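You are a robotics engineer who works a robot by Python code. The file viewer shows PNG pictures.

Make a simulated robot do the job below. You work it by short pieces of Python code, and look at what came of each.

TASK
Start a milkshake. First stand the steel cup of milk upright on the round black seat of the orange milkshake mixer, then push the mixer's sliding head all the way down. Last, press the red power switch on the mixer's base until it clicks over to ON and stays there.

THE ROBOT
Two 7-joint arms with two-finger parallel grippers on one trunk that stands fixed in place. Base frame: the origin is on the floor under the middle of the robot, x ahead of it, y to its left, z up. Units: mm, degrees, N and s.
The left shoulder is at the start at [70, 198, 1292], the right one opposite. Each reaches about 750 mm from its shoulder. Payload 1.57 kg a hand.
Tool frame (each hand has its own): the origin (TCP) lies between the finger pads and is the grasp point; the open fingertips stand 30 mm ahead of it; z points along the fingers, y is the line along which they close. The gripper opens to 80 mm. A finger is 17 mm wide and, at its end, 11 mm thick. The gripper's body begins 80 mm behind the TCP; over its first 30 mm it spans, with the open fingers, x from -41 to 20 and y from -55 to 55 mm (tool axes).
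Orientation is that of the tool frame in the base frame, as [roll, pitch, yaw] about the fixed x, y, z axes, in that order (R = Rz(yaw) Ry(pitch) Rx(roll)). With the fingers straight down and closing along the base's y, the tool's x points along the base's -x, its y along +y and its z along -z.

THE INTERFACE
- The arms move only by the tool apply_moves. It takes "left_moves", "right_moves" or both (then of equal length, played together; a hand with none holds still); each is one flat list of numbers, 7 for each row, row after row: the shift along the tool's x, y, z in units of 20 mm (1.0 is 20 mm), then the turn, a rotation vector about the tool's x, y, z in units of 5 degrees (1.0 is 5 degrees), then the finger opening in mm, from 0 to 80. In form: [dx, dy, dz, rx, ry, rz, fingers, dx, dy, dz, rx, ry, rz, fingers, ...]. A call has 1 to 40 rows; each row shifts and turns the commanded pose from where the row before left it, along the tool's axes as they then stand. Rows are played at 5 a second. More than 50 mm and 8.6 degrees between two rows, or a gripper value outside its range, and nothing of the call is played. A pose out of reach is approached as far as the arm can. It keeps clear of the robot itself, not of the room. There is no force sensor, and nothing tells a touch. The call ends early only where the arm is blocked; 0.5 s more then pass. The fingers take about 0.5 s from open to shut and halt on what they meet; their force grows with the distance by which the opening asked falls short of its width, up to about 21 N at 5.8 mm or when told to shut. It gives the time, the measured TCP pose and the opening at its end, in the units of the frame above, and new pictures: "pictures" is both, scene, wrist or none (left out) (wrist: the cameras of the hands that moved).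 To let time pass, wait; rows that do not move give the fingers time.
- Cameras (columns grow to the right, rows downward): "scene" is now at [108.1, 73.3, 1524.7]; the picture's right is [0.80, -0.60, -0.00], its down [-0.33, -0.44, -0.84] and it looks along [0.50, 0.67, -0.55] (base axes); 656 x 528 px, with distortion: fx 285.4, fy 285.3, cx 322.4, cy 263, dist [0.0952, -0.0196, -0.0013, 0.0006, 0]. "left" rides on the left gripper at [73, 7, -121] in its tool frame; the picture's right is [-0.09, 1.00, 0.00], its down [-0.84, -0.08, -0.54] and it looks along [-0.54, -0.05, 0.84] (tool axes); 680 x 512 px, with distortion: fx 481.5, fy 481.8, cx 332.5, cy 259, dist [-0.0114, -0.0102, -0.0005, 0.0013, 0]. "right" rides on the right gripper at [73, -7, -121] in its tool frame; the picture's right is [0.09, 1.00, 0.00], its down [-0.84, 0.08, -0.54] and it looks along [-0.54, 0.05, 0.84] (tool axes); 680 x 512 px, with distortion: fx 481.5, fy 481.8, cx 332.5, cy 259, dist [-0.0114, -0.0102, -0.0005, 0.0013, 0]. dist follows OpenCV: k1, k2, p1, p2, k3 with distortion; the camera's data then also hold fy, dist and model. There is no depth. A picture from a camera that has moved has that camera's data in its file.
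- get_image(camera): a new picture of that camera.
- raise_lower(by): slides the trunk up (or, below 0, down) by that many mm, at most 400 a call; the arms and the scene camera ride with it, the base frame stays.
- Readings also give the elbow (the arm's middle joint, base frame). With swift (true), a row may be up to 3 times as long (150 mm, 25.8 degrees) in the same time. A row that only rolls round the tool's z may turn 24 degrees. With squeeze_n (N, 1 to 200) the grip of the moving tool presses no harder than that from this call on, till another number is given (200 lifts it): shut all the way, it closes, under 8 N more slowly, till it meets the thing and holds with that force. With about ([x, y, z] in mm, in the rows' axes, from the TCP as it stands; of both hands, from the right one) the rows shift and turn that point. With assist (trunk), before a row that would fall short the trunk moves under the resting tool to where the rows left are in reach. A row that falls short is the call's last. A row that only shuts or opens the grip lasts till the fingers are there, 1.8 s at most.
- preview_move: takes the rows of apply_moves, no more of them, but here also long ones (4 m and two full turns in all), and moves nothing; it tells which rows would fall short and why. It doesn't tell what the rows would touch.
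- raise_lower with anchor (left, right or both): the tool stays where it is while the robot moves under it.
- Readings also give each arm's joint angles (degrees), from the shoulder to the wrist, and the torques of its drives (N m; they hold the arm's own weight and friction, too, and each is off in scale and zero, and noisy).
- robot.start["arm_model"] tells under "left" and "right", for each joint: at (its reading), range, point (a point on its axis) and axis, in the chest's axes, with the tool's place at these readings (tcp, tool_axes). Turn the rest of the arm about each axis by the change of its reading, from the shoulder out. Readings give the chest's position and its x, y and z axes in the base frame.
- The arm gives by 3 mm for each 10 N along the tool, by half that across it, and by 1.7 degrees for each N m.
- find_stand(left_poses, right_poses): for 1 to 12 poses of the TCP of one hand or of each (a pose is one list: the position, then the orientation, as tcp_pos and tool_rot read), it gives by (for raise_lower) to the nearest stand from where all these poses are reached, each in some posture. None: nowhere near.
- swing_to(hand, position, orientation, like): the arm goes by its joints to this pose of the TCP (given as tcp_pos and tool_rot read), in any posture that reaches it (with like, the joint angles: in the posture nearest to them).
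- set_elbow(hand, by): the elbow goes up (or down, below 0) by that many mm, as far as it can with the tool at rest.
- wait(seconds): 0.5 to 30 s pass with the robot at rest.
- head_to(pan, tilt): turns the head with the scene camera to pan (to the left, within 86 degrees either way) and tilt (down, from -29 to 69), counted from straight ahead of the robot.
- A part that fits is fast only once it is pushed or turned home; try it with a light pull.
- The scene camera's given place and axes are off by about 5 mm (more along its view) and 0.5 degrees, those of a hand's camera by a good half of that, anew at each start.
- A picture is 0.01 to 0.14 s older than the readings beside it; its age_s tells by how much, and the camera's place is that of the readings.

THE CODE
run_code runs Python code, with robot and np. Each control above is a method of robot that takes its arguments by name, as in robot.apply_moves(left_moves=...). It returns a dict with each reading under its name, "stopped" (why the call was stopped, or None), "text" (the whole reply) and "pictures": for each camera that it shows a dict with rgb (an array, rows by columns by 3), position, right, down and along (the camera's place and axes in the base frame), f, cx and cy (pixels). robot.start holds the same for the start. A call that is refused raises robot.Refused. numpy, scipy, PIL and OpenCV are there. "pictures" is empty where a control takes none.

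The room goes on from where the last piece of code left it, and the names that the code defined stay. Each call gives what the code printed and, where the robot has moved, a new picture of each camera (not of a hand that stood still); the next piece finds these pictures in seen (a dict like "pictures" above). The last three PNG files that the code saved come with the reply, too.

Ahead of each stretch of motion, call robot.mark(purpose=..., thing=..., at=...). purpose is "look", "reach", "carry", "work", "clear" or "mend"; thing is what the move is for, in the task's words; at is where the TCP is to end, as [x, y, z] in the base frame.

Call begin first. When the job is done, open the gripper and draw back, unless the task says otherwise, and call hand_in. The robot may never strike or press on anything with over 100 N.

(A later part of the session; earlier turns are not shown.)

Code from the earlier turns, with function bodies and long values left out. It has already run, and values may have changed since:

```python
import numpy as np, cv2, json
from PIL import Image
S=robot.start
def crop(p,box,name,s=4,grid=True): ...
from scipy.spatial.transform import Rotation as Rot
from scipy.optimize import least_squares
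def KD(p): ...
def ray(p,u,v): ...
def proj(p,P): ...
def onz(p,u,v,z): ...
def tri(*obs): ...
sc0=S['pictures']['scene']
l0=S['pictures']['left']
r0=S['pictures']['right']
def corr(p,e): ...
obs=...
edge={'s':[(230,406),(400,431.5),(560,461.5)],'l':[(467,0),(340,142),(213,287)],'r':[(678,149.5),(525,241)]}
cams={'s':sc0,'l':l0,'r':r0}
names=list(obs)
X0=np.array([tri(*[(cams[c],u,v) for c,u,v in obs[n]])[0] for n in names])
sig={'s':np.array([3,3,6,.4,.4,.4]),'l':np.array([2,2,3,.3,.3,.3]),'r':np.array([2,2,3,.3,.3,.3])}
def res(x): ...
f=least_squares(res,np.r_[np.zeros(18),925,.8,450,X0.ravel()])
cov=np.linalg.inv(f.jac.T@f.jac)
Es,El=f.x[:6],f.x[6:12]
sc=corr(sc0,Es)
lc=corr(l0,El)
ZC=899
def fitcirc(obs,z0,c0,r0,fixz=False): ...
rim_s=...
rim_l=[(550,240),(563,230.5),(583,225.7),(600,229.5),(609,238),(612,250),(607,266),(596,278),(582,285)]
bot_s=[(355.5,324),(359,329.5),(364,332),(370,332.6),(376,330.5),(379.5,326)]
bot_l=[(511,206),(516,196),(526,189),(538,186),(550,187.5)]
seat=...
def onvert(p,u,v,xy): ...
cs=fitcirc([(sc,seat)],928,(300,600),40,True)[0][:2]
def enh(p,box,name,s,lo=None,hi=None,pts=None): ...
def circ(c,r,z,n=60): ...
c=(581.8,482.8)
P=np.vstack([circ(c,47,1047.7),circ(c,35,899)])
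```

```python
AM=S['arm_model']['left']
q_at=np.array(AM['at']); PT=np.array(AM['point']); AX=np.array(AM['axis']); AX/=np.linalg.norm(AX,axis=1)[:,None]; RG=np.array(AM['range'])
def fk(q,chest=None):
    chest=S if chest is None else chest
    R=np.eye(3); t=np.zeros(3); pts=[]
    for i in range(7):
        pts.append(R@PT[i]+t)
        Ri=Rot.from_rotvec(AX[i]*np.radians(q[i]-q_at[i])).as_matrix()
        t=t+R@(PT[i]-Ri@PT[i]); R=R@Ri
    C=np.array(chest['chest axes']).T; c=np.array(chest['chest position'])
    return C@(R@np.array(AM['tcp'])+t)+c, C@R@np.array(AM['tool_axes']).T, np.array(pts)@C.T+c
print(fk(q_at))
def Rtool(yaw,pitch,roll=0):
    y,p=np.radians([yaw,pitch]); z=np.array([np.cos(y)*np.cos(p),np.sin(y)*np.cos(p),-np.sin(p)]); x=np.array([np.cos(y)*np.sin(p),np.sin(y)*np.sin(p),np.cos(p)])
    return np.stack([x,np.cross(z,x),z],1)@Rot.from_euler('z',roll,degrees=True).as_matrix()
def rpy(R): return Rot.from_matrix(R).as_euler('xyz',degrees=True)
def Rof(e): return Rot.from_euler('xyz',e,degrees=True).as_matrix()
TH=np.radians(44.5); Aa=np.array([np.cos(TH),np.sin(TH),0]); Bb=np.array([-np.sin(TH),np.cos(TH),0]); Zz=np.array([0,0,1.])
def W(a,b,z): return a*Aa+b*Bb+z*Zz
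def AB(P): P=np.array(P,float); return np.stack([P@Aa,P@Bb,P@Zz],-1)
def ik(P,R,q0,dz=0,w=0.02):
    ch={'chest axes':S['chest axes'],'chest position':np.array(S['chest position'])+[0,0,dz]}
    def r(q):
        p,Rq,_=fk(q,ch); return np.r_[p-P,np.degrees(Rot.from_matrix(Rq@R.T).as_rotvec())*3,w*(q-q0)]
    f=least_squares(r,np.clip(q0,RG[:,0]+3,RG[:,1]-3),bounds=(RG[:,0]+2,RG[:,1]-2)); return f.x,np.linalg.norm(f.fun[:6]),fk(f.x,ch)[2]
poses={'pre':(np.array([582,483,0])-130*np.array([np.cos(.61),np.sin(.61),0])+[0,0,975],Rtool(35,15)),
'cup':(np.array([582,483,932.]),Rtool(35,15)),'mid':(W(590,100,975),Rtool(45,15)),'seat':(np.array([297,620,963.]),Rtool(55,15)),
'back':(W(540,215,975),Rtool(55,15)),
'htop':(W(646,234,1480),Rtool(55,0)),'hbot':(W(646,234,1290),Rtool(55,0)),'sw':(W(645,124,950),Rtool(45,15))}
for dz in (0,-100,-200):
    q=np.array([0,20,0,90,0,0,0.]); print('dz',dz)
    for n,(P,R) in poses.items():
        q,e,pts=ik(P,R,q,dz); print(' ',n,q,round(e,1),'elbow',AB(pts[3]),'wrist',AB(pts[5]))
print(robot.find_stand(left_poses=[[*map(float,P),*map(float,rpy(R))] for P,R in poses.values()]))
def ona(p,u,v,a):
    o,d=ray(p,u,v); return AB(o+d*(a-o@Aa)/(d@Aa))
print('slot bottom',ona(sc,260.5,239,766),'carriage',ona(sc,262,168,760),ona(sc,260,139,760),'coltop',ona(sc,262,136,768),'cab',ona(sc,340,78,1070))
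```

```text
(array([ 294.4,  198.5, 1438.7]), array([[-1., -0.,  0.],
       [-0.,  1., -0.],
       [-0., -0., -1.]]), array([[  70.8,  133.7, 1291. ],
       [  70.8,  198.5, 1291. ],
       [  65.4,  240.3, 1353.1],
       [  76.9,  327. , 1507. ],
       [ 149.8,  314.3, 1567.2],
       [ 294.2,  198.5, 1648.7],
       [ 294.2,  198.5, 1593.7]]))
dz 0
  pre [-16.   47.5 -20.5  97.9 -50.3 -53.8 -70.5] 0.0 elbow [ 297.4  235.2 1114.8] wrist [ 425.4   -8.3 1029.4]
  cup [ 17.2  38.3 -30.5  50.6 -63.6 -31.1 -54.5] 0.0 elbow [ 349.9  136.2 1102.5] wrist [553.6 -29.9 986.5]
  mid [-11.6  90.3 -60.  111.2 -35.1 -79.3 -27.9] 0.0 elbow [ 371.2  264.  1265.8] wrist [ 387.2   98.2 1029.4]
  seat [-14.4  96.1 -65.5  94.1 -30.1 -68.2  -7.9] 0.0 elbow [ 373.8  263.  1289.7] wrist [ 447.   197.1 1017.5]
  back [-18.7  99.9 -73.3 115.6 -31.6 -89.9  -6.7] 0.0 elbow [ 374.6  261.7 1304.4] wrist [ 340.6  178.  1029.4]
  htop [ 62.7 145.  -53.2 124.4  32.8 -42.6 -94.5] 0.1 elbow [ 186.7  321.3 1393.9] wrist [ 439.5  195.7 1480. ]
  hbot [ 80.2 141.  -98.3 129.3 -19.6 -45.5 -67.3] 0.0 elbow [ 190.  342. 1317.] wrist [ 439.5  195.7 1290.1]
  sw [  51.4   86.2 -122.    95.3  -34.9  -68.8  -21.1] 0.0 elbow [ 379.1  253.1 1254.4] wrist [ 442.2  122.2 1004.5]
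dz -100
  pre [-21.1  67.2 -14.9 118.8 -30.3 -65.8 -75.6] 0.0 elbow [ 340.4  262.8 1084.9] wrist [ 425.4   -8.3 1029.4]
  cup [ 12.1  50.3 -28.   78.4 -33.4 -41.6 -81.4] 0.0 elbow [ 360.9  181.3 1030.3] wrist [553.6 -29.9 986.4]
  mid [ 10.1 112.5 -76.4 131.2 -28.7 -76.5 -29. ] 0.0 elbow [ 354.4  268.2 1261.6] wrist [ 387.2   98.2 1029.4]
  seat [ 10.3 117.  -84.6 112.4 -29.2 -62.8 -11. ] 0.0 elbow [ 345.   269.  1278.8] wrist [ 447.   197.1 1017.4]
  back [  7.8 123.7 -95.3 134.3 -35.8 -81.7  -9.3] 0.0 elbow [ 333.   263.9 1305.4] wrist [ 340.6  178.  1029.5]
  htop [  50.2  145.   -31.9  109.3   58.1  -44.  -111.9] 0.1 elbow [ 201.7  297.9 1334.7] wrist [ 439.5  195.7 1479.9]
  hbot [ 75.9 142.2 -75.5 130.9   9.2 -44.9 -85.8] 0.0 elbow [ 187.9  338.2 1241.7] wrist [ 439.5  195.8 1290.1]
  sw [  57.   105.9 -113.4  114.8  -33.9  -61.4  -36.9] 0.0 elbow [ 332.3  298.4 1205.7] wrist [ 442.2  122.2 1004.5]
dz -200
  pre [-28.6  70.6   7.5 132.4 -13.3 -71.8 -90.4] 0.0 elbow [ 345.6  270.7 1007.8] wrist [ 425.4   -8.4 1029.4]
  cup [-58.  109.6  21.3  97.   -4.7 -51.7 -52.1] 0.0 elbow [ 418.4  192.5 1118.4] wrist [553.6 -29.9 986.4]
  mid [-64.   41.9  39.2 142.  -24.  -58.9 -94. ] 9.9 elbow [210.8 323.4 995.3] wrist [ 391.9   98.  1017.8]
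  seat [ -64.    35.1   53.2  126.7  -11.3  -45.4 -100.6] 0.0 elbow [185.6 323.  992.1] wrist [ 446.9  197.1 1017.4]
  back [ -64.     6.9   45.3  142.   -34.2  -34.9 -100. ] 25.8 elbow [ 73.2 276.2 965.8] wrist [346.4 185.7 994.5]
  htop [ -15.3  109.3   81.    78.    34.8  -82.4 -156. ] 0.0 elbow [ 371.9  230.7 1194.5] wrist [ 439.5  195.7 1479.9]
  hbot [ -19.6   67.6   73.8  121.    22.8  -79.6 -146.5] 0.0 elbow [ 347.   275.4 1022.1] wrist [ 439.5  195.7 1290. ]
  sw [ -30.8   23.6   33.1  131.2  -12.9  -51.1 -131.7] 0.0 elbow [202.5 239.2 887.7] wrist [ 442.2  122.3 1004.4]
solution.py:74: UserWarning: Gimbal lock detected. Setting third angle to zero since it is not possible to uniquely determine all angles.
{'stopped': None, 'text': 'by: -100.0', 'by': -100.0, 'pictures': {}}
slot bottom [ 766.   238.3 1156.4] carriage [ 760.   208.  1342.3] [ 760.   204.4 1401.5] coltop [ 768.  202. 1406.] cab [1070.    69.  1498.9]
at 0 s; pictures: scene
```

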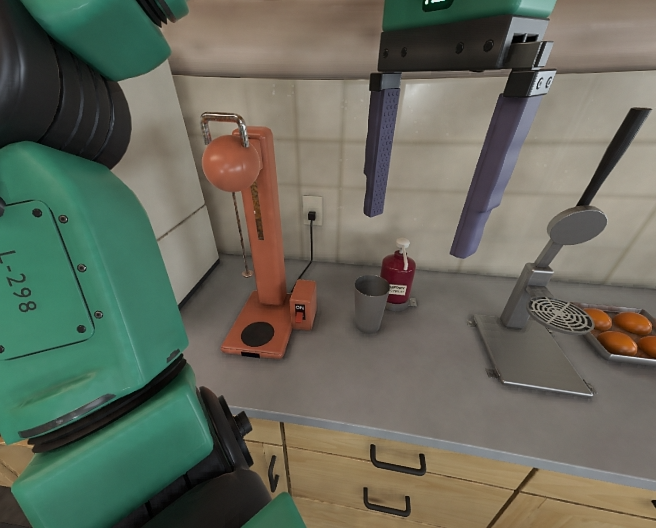

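```python
import warnings; warnings.filterwarnings('ignore')
CUP=np.array([582,483,0.])
def hdir(yaw): return np.array([np.cos(np.radians(yaw)),np.sin(np.radians(yaw)),0])
dz=-100
ch={'chest axes':S['chest axes'],'chest position':np.array(S['chest position'])+[0,0,dz]}
for yaw in (30,35):
  Ppre=CUP-135*hdir(yaw)+[0,0,1020]; Rpre=Rtool(yaw,15)
  for seed in ([-20,70,-15,118,-30,-65,-75],[10,100,-50,120,-20,-70,-50],[0,40,-10,110,-40,-50,-90]):
    q,e,pts=ik(Ppre,Rpre,np.array(seed,float),dz); print(yaw,q,round(e,1),'elbow',AB(pts[3]))
q,e,pts=ik(Ppre,Rpre,np.array([-10,80,-30,118,-30,-65,-65.]),dz); print(q)
for s in np.linspace(0,1,11):
    p,R,pts=fk(q_at+(q-q_at)*s,ch); print(round(s,1),'tcp',AB(p),'z',AB(R[:,2]*10),'elbow',AB(pts[3]),'wrist',AB(pts[5]))
print('lever of press', tri((sc,559,312.5),(lc,335,410))[0]@np.array([Aa,Bb,Zz]).T, ona(sc,640,112,760),ona(sc,640,112,850))
```

```text
30 [-38.6  61.1  10.  127.3 -25.8 -56.8 -88.3] 0.0 elbow [ 308.   285.5 1082.9]
30 [  8.5 103.2 -52.2 128.1 -21.6 -63.8 -50.4] 0.0 elbow [ 371.9  260.9 1228.6]
30 [ -28.5   44.3    7.4  127.2  -26.   -53.4 -106.5] 0.0 elbow [ 270.9  260.2 1022.8]
35 [-27.7  69.3  -3.4 126.8 -23.5 -68.9 -81.7] 0.0 elbow [ 340.9  270.2 1098.8]
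35 [  9.8  93.1 -49.  128.1 -17.1 -72.6 -60.6] 0.0 elbow [ 379.   257.2 1186.7]
35 [ -20.2   44.1   -1.   125.6  -29.2  -62.7 -104.8] 0.0 elbow [ 285.5  241.1 1012.9]
[ -6.6  95.2 -33.4 128.3 -16.4 -72.8 -58.4]
0.0 tcp [ 349.1  -64.8 1338.7] z [  0.  -0. -10.] elbow [ 284.1  179.4 1407. ] wrist [ 348.9  -64.6 1548.7]
0.1 tcp [ 393.7 -110.  1307.6] z [-0.1 -2.5 -9.7] elbow [ 303.2  189.5 1393. ] wrist [ 396.   -58.1 1511. ]
0.2 tcp [ 436.6 -149.8 1281.4] z [ 0.  -4.7 -8.8] elbow [ 320.7  199.2 1376.7] wrist [ 436.   -50.9 1466.7]
0.3 tcp [ 479.  -180.7 1258.4] z [ 0.5 -6.5 -7.5] elbow [ 336.5  208.4 1358.5] wrist [ 467.7  -43.4 1416.9]
0.4 tcp [ 521.1 -199.9 1236. ] z [ 1.5 -7.8 -6.1] elbow [ 350.3  217.  1338.5] wrist [ 489.8  -36.  1363.5]
0.5 tcp [ 561.5 -205.4 1211.1] z [ 2.8 -8.4 -4.6] elbow [ 361.8  225.  1316.9] wrist [ 501.9  -29.  1308.2]
0.6 tcp [ 597.5 -196.3 1181.4] z [ 4.5 -8.3 -3.4] elbow [ 371.   232.3 1294. ] wrist [ 503.6  -22.7 1253.1]
0.7 tcp [ 625.2 -173.  1145.5] z [ 6.2 -7.4 -2.6] elbow [ 377.7  238.8 1270.1] wrist [ 495.3  -17.3 1200.3]
0.8 tcp [ 640.4 -137.3 1104.4] z [ 7.7 -5.9 -2.3] elbow [ 381.8  244.6 1245.6] wrist [ 477.9  -13.  1151.9]
0.9 tcp [ 639.4  -92.1 1061. ] z [ 8.9 -3.9 -2.3] elbow [ 383.2  249.5 1220.7] wrist [ 452.4   -9.8 1109.4]
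1.0 tcp [ 620.5  -41.2 1020. ] z [ 9.5 -1.6 -2.6] elbow [ 382.   253.7 1195.8] wrist [ 420.5   -7.7 1074.4]
lever of press [ 698.9 -471.2 1059.2] [ 760.  -454.7 1445.8] [ 850.  -515.9 1435. ]
at 0 s; pictures: none, as the robot has not moved
```

```python
Ppre=CUP-135*hdir(33)+[0,0,1020]; Rpre=Rtool(33,15)
robot.mark(purpose="reach",thing="steel cup of milk",at=[float(v) for v in Ppre])
r=robot.raise_lower(by=-100); print(r['text']); last=r
sc1=robot.get_image(camera='scene')['pictures']['scene']; l1=robot.get_image(camera='left')['pictures']['left']
crop(sc1,(180,40,440,340),'a.png',4)
crop(l1,(480,0,680,340),'b.png',3)
```

```text
time: 1.8
left_tcp_pos: [295.7, 198.1, 1343.5]
left_tool_rot: [-179.9, -0.1, -180.0]
left_gripper_width: 80.2
left_joint angles: [5.0, 146.0, 27.3, 84.3, -30.0, 114.5, -159.2]
left_joint torques: [4.43, 2.44, 2.43, -4.13, 0.53, -0.01, 0.04]
left_elbow: [76.5, 330.0, 1410.0]
right_tcp_pos: [458.5, -340.3, 1238.2]
right_tool_rot: [-179.9, -0.1, 179.9]
right_gripper_width: 80.1
right_joint angles: [-25.9, 136.1, 43.0, 77.4, 128.9, -104.1, 19.8]
right_joint torques: [12.43, 4.5, 5.71, -3.94, -0.77, -0.01, 0.02]
right_elbow: [171.3, -356.9, 1358.9]
trunk travel left (down, up): [-765.0, 175.0]
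chest position: [1.1, -0.8, 1196.8]
chest axes: [[1.0, 0.0, -0.0017], [0.0, 1.0, 0.0003], [0.0017, -0.0003, 1.0]]
head pan, tilt: [53.1, 33.0]
at 2 s; pictures: scene, right, left, a.png, b.png
```

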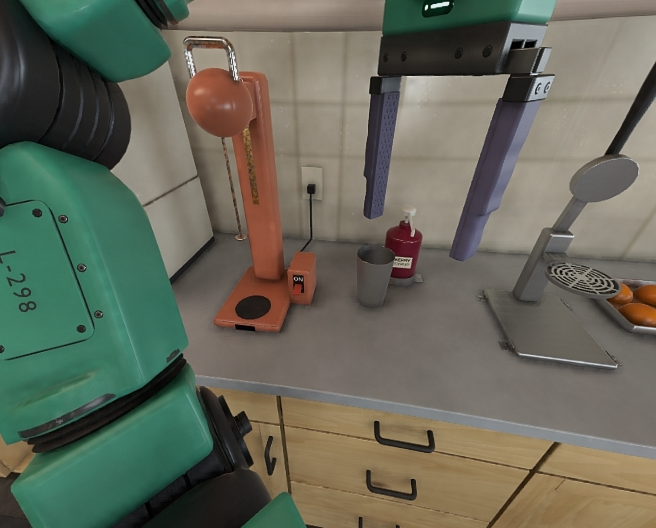

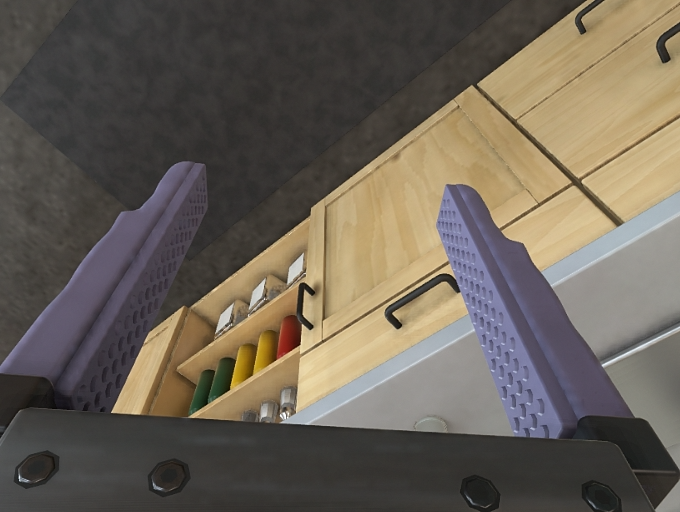

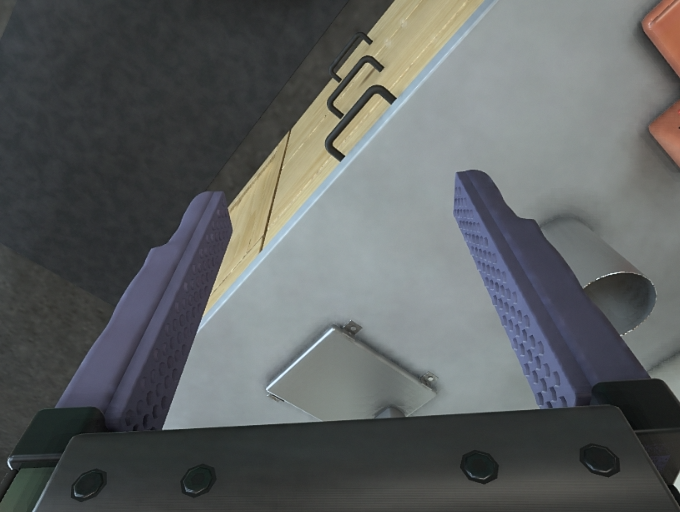

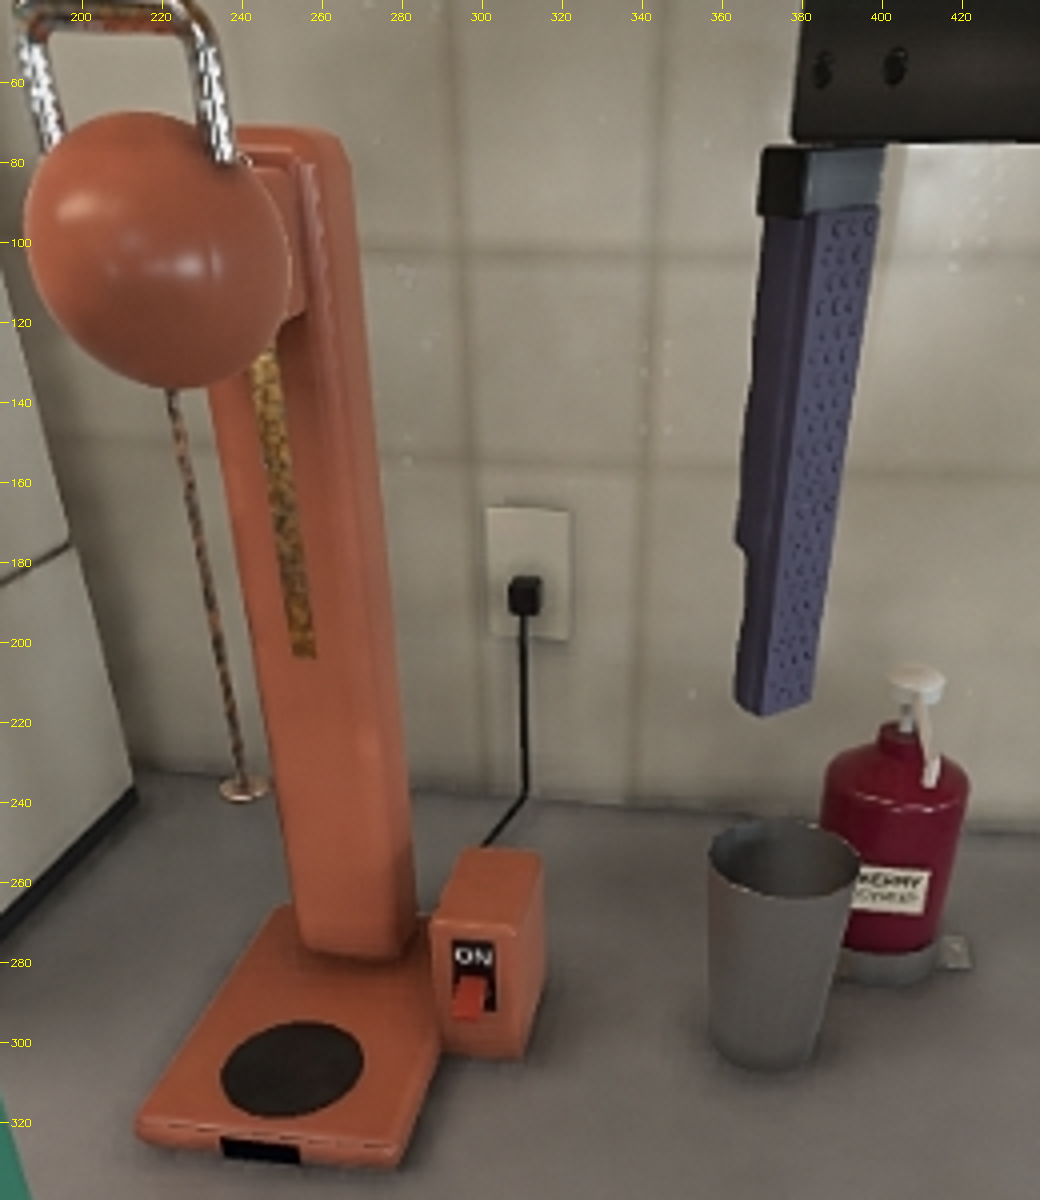

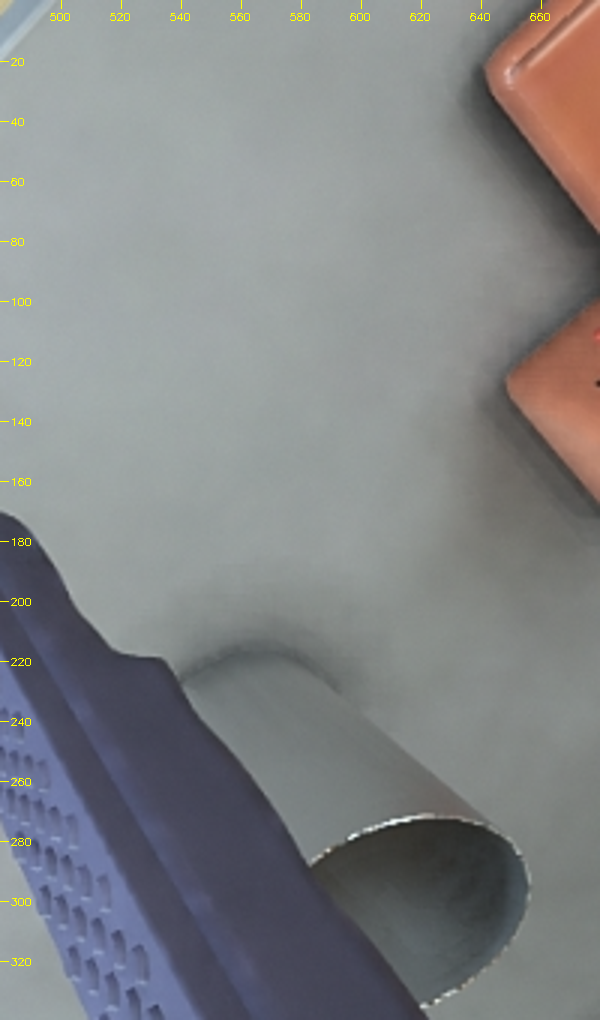

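```python
s1=corr(sc1,Es); lc1=corr(l1,El)
for n,a,b in [('ON',(299.4,307.3),(298,278.4)),('disc',(247,272.7),(240.3,236.2)),('seat',(257.2,333.5),(252.4,306.5)),('plateFL',(503,381),(518,354)),('hbar',(220,116),(206,42.5)),('slot',(260.5,239),(255.5,204)),('swB',(298.2,322),(295.7,294))]:
    X,e=tri((sc,*a),(s1,*b)); print(n,AB(X),e)
for n,a,b in [('pFL',(334,289),(334,325)),('pFR',(273,347),(266.5,390)),('box',(609.3,104.5),(648.5,127.5)),('screw',(421,337),(430,380))]:
    X,e=tri((lc,*a),(lc1,*b)); print(n,AB(X),e)
P=np.vstack([circ(c,47,1047.7),circ(c,35,899),circ((297,620),45,930)])
enh(s1,(345,235,405,315),'a.png',12,50,135,proj(s1,P))
enh(lc1,(525,200,675,350),'b.png',6,70,170,proj(lc1,P))
crop(sc1,(175,25,275,145),'c.png',8)
```

```text
ON [694.9 124.8 993. ] [0.3, 0.3]
disc [ 650.2  235.7 1128.3] [0.1, 0.1]
seat [643.5 233.9 930.4] [0.2, 0.2]
plateFL [ 625.9 -385.3  892.3] [0.3, 0.3]
hbar [ 670.3  239.4 1452.4] [0.2, 0.2]
slot [ 767.1  238.8 1155.7] [0.1, 0.1]
swB [669.2 125.1 963.1] [1.0, 1.0]
pFL [ 650.2 -417.   838.7] [0.8, 0.8]
pFR [ 613.8 -546.5  914.8] [0.9, 0.9]
box [721.1 103.1 874.4] [0.3, 0.3]
screw [ 801.7 -355.   915.1] [1.2, 1.2]
at 2 s; pictures: a.png, b.png, c.png
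```

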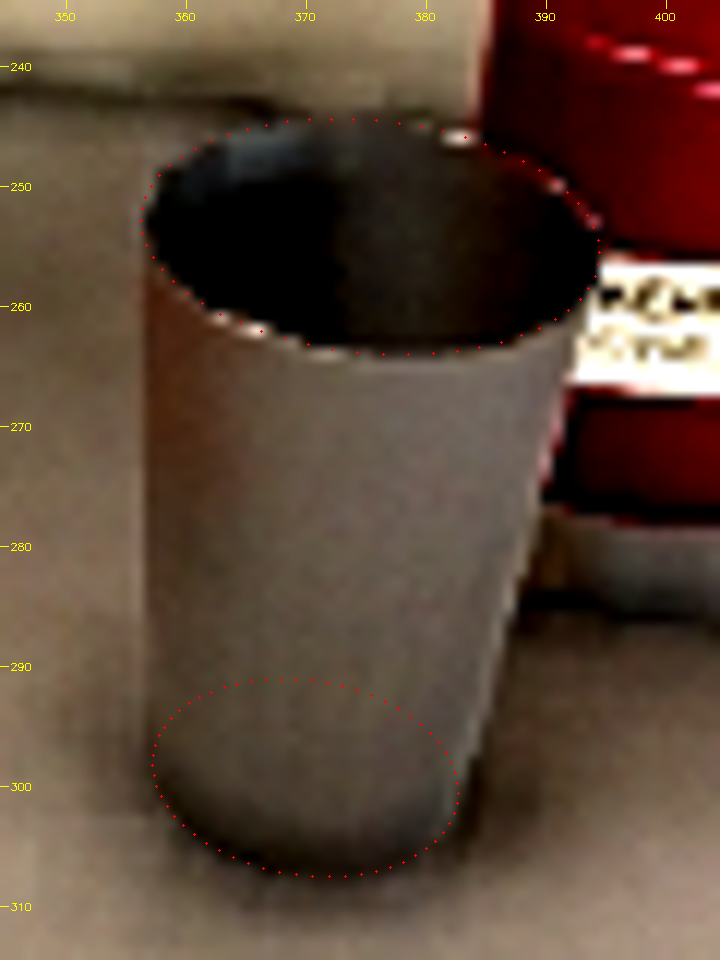

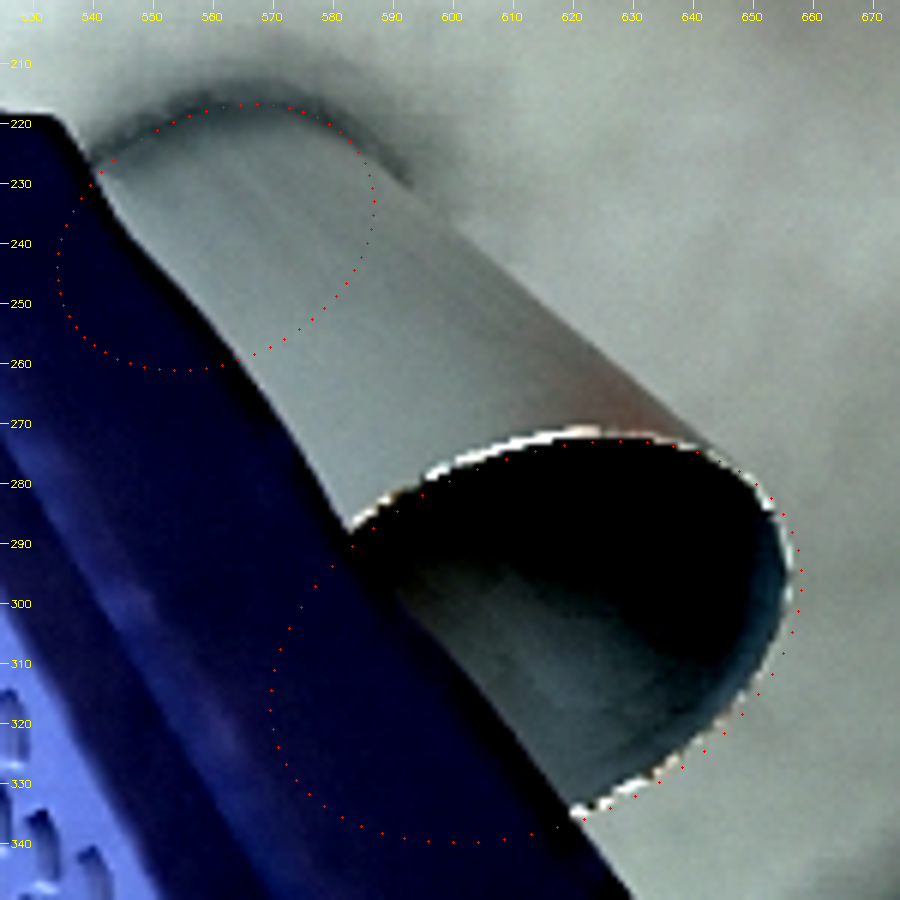

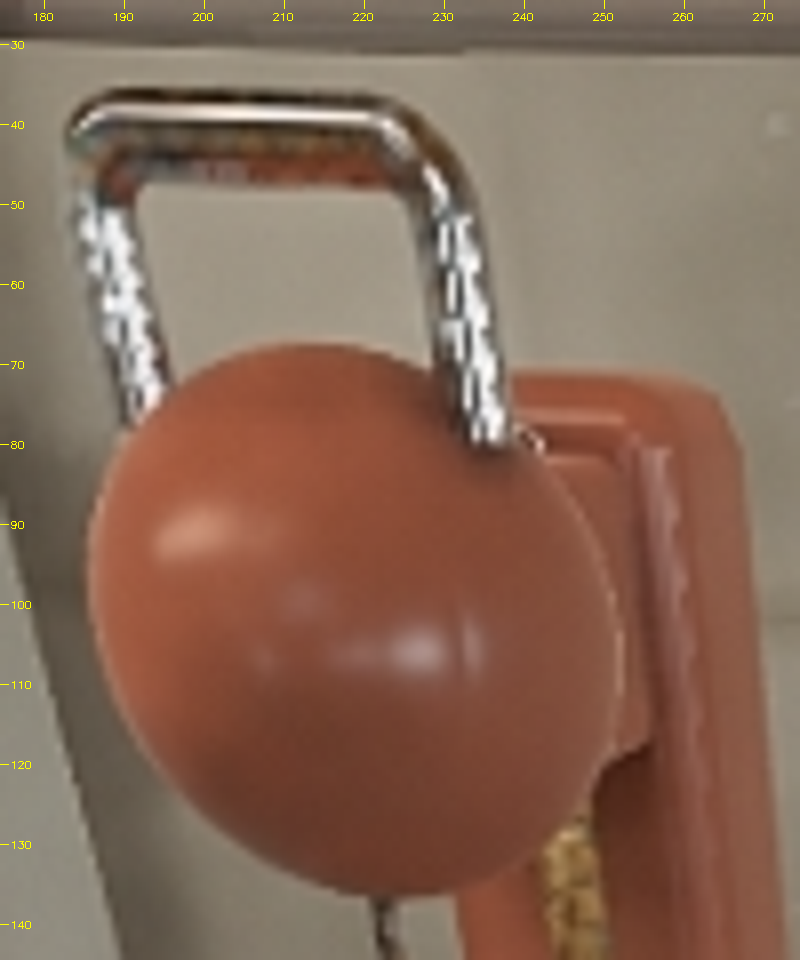

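```python
dz=-98
def family(P,R,dz):
    out=[]
    for j3 in range(-110,91,20):
        best=None
        for seed in ([-20,70,j3,118,-30,-65,-75],[30,120,j3,118,-10,-60,-40]):
            ch={'chest axes':S['chest axes'],'chest position':np.array(S['chest position'])+[0,0,dz]}
            def r(q):
                p,Rq,_=fk(q,ch); return np.r_[p-P,np.degrees(Rot.from_matrix(Rq@R.T).as_rotvec())*3,q[2]-j3]
            f=least_squares(r,np.array(seed,float),bounds=(RG[:,0]+1,RG[:,1]-1))
            if f.cost<.5 and not any(np.abs(f.x-o).max()<2 for o in out): out.append(f.x); print('   ',f.x,'elbow',AB(fk(f.x,ch)[2][3]))
for n,(P,R) in {'pre':(Ppre,Rpre),'mid':(W(610,110,975),Rtool(42,15)),'seat':(W(646,234,963),Rtool(55,15)),'back':(W(550,215,975),Rtool(55,15)),'htop':(W(655,234,1480),Rtool(55,0))}.items():
    print(n); family(P,R,dz)
```

```text
pre
    [  70.9   94.3 -110.   127.8  -20.3  -68.2  -62.3] elbow [ 368.4  268.3 1181.6]
    [ 50.4  94.3 -90.  127.9 -19.9 -68.4 -60.9] elbow [ 370.6  266.4 1187.3]
    [ 29.7  95.  -70.  127.9 -19.5 -68.7 -59.3] elbow [ 373.   263.9 1194.1]
    [  8.6  97.  -50.  128.1 -18.8 -69.1 -56.5] elbow [ 376.8  259.3 1205.1]
    [-15.1 106.3 -30.  128.6 -16.3 -70.2 -47. ] elbow [ 387.5  239.1 1241.8]
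    [-45.   77.6  10.  127.3 -22.8 -66.4 -72.7] elbow [ 350.4  277.4 1139. ]
mid
    [  52.   112.1 -110.   125.   -36.9  -63.2  -38.4] elbow [ 315.2  306.8 1228.6]
    [ 27.  112.2 -90.  125.5 -34.6 -66.8 -30.5] elbow [ 336.8  286.3 1254.3]
    [  0.9 116.4 -70.  126.1 -31.2 -70.8 -20.8] elbow [ 360.4  254.1 1281. ]
    [-35.2 136.2 -50.  128.2 -21.2 -78.3   3.6] elbow [ 400.1  149.1 1318.1]
    [ -26.3   -2.4   30.   128.6  -18.7  -33.5 -149.9] elbow [128.3 156.8 958.1]
seat
    [  47.4  115.9 -110.   111.3  -33.9  -57.5  -25.4] elbow [ 305.7  309.1 1243.8]
    [ 18.1 115.8 -90.  111.9 -30.4 -61.9 -14.2] elbow [ 337.2  279.3 1272.5]
    [-13.9 121.6 -70.  113.  -25.  -66.7   0.3] elbow [ 373.6  228.7 1296.3]
    [ -12.    -2.1   50.   117.1   -5.7  -33.5 -166.2] elbow [173.5 124.9 944.4]
back
    [  31.4  123.2 -110.   131.7  -39.3  -74.8  -19.7] elbow [ 297.6  298.9 1286.3]
    [  2.3 123.7 -90.  132.8 -33.3 -81.3  -7.2] elbow [ 342.9  254.5 1308.3]
    [-30.1 132.2 -70.  134.7 -23.9 -87.8  10.6] elbow [ 390.6  178.5 1316.7]
htop
    [ 149.4   93.3  -90.   103.6   29.9  -81.9 -148.8] elbow [ 370.4  266.2 1204.4]
    [ 128.4   93.8  -70.   103.8   30.9  -81.2 -147.8] elbow [ 366.7  269.9 1206.4]
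    [ 106.9   95.2  -50.   104.1   32.3  -80.2 -146.1] elbow [ 360.7  275.4 1209.7]
    [  82.1  101.2  -30.   104.9   36.7  -76.4 -141.2] elbow [ 341.   290.6 1221.6]
    [  52.3  138.3  -30.   107.6   55.3  -48.5 -115.4] elbow [ 223.9  305.9 1320.4]
    [  58.    78.2   10.   101.9   21.   -86.8 -158.3] elbow [ 400.   229.5 1191.8]
    [  32.8   84.7   30.   103.    26.5  -84.1 -152.5] elbow [ 382.8  252.7 1198.4]
    [  11.2   86.2   50.   103.3   28.1  -83.1 -150.8] elbow [ 377.2  259.1 1201. ]
    [  -9.8   86.7   70.   103.5   29.1  -82.5 -149.7] elbow [ 373.6  263.  1202.8]
    [ -30.6   86.7   90.   103.6   29.9  -81.9 -148.8] elbow [ 370.4  266.3 1204.4]
at 2 s; pictures: none, as the robot has not moved
```

```python
def fl(v): return [float(x) for x in v]
robot.mark(purpose="reach",thing="steel cup of milk",at=fl(Ppre))
r=robot.swing_to(hand='left',position=fl(Ppre),orientation=fl(rpy(Rpre)),like=[10,100,-52,128,-19,-69,-55]); print(r['text']); last=r
```

```text
time: 6.2
left_tcp_pos: [469.5, 409.6, 1021.6]
left_tool_rot: [-179.6, -74.8, 32.7]
left_gripper_width: 80.2
left_joint angles: [5.8, 97.3, -47.6, 128.2, -18.8, -69.4, -56.0]
left_joint torques: [4.3, 8.02, 5.01, 1.16, -0.8, -0.46, 0.04]
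left_elbow: [89.1, 448.8, 1204.7]
right_tcp_pos: [458.5, -339.4, 1238.6]
right_tool_rot: [-179.8, -0.1, 179.9]
right_gripper_width: 80.1
right_joint angles: [-26.1, 136.4, 43.1, 76.9, 129.0, -104.3, 19.7]
right_joint torques: [12.02, 4.67, 5.89, -4.55, -0.77, -0.14, -0.03]
right_elbow: [175.4, -359.4, 1356.9]
trunk travel left (down, up): [-765.0, 175.0]
chest position: [2.5, 0.3, 1195.4]
chest axes: [[1.0, 0.0, -0.002], [0.0, 1.0, -0.0003], [0.002, 0.0003, 1.0]]
head pan, tilt: [53.1, 33.0]
at 6 s; pictures: scene, left
```

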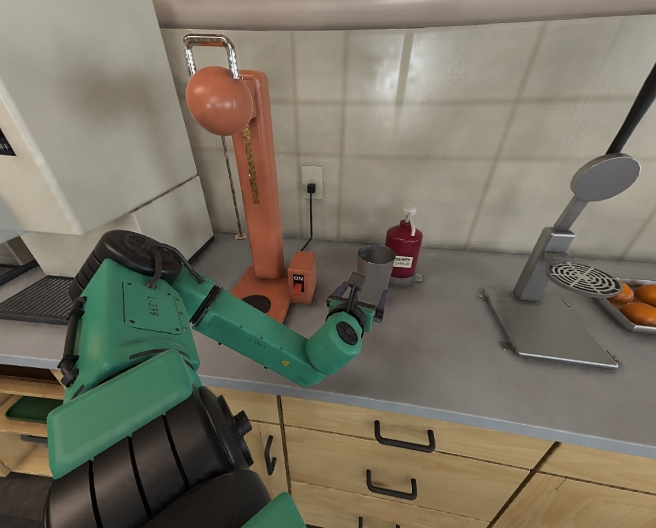

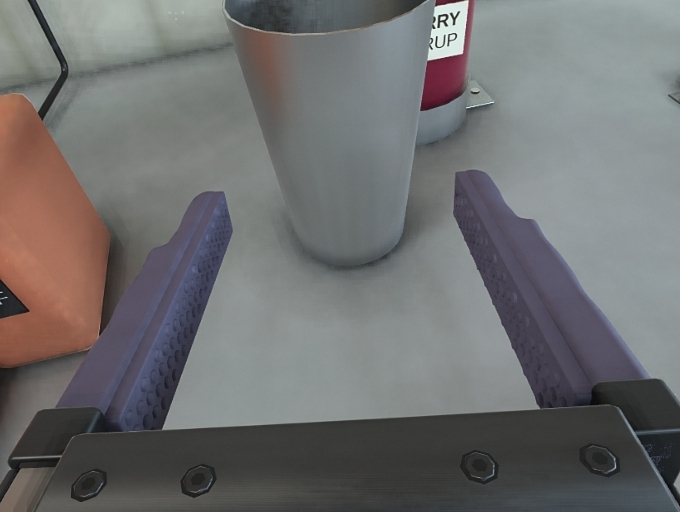

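```python
l2=seen['left']; sc2=seen['scene']; lc2=corr(l2,El); r2=last
P=np.vstack([circ(c,47,1047.7),circ(c,35,899),circ(c,37.4,929)])
enh(lc2,(210,0,460,290),'a.png',4,60,190,proj(lc2,P))
def tool2w(r,v): return np.array(r['left_tcp_pos'])+np.atleast_2d(v)@Rof(r['left_tool_rot']).T
F=tool2w(r2,[[x,y,z] for x in(-8.5,8.5) for y in(-40.1,40.1) for z in (30,0,-30)])
print(proj(lc2,F))
enh(lc2,(170,150,510,290),'b.png',3,20,190,proj(lc2,F))
enh(lc2,(270,190,430,290),'c.png',6,80,170)
```

```text
[[223.6 228. ]
 [205.2 275.7]
 [179.4 342.8]
 [447.6 210. ]
 [467.6 256. ]
 [495.9 321.3]
 [213.1 184.7]
 [191.5 227.8]
 [160.5 289.8]
 [449.6 164.6]
 [471.3 205.2]
 [502.9 264.5]]
at 6 s; pictures: a.png, b.png, c.png
```

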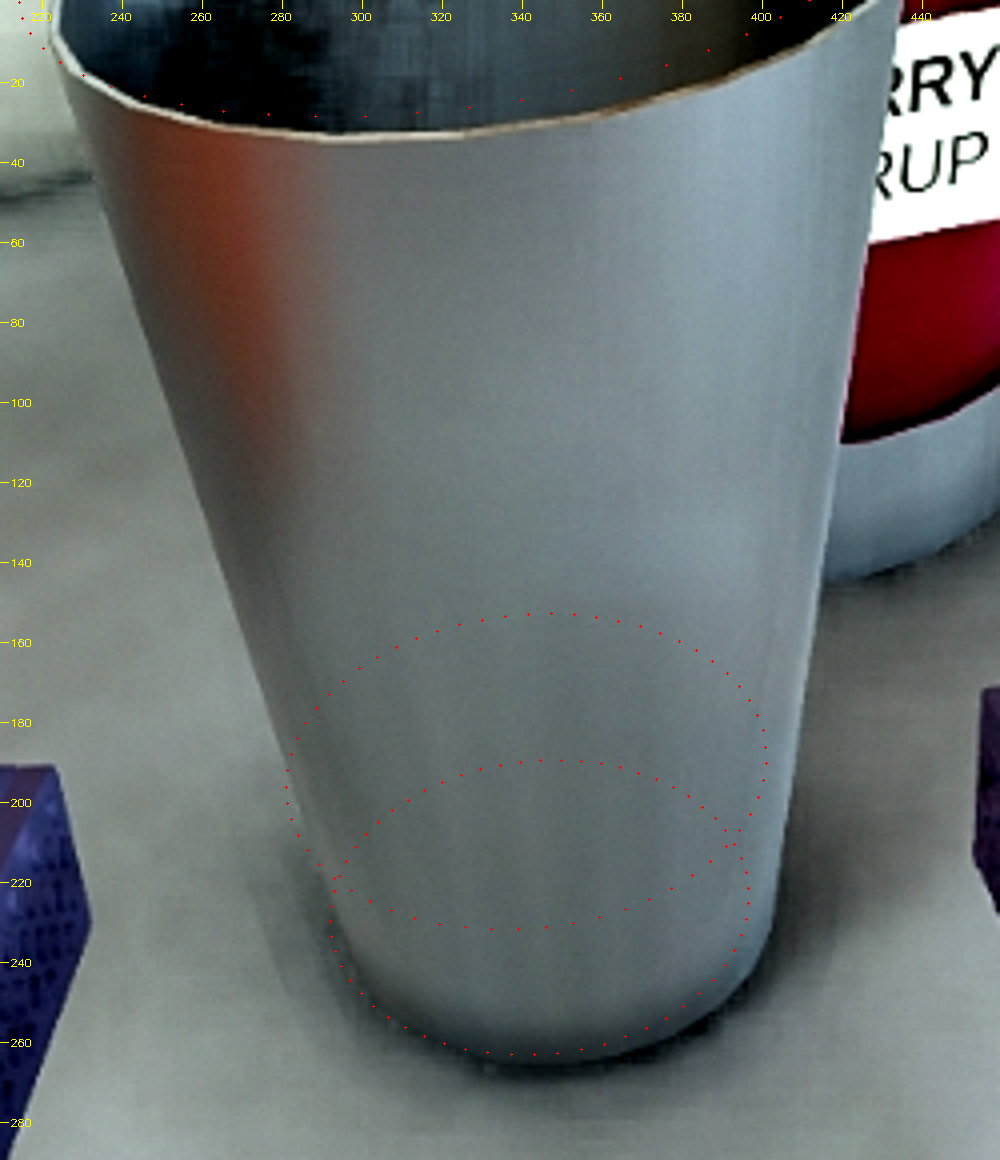

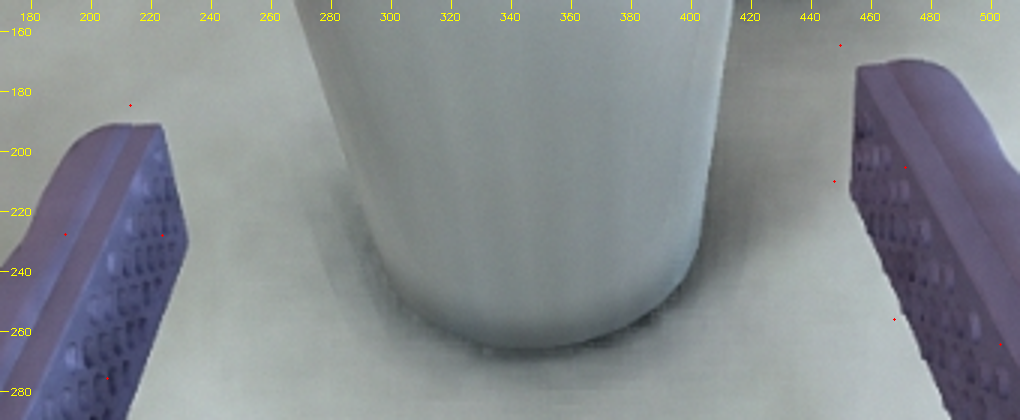

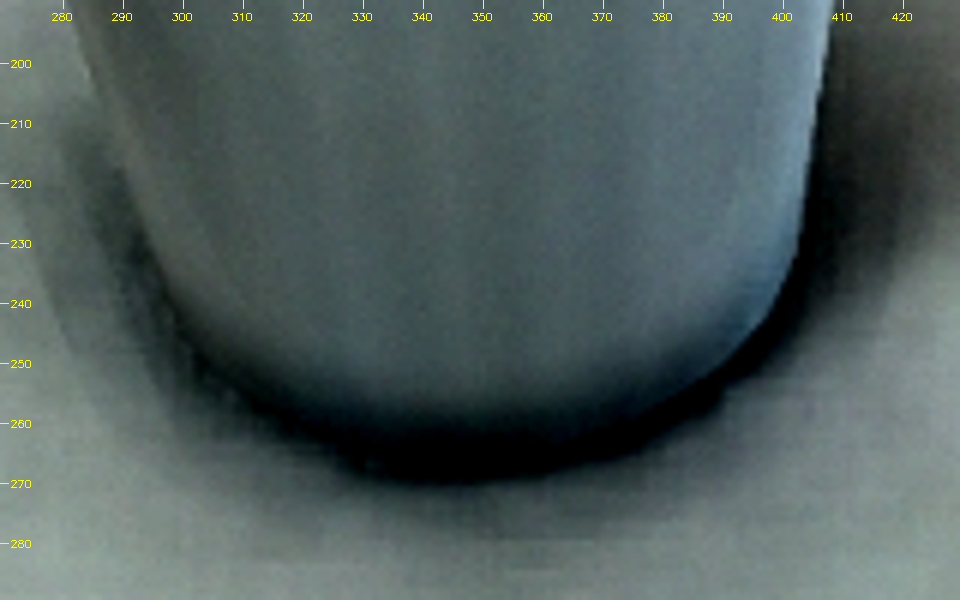

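```python
enh(lc2,(185,180,245,250),'a.png',12,20,170)
enh(lc2,(440,160,500,230),'b.png',12,20,170)
im=[]
for cx_,cy_ in [(88,485),(198,480),(479,466),(600,459)]:
    enh(lc2,(cx_-25,cy_-25,cx_+25,cy_+25),'t.png',6,0,90); im.append(np.array(Image.open('t.png')))
import os; os.remove('t.png')
Image.fromarray(np.hstack(im)).save('c.png')
```

```text
at 6 s; pictures: a.png, b.png, c.png
```

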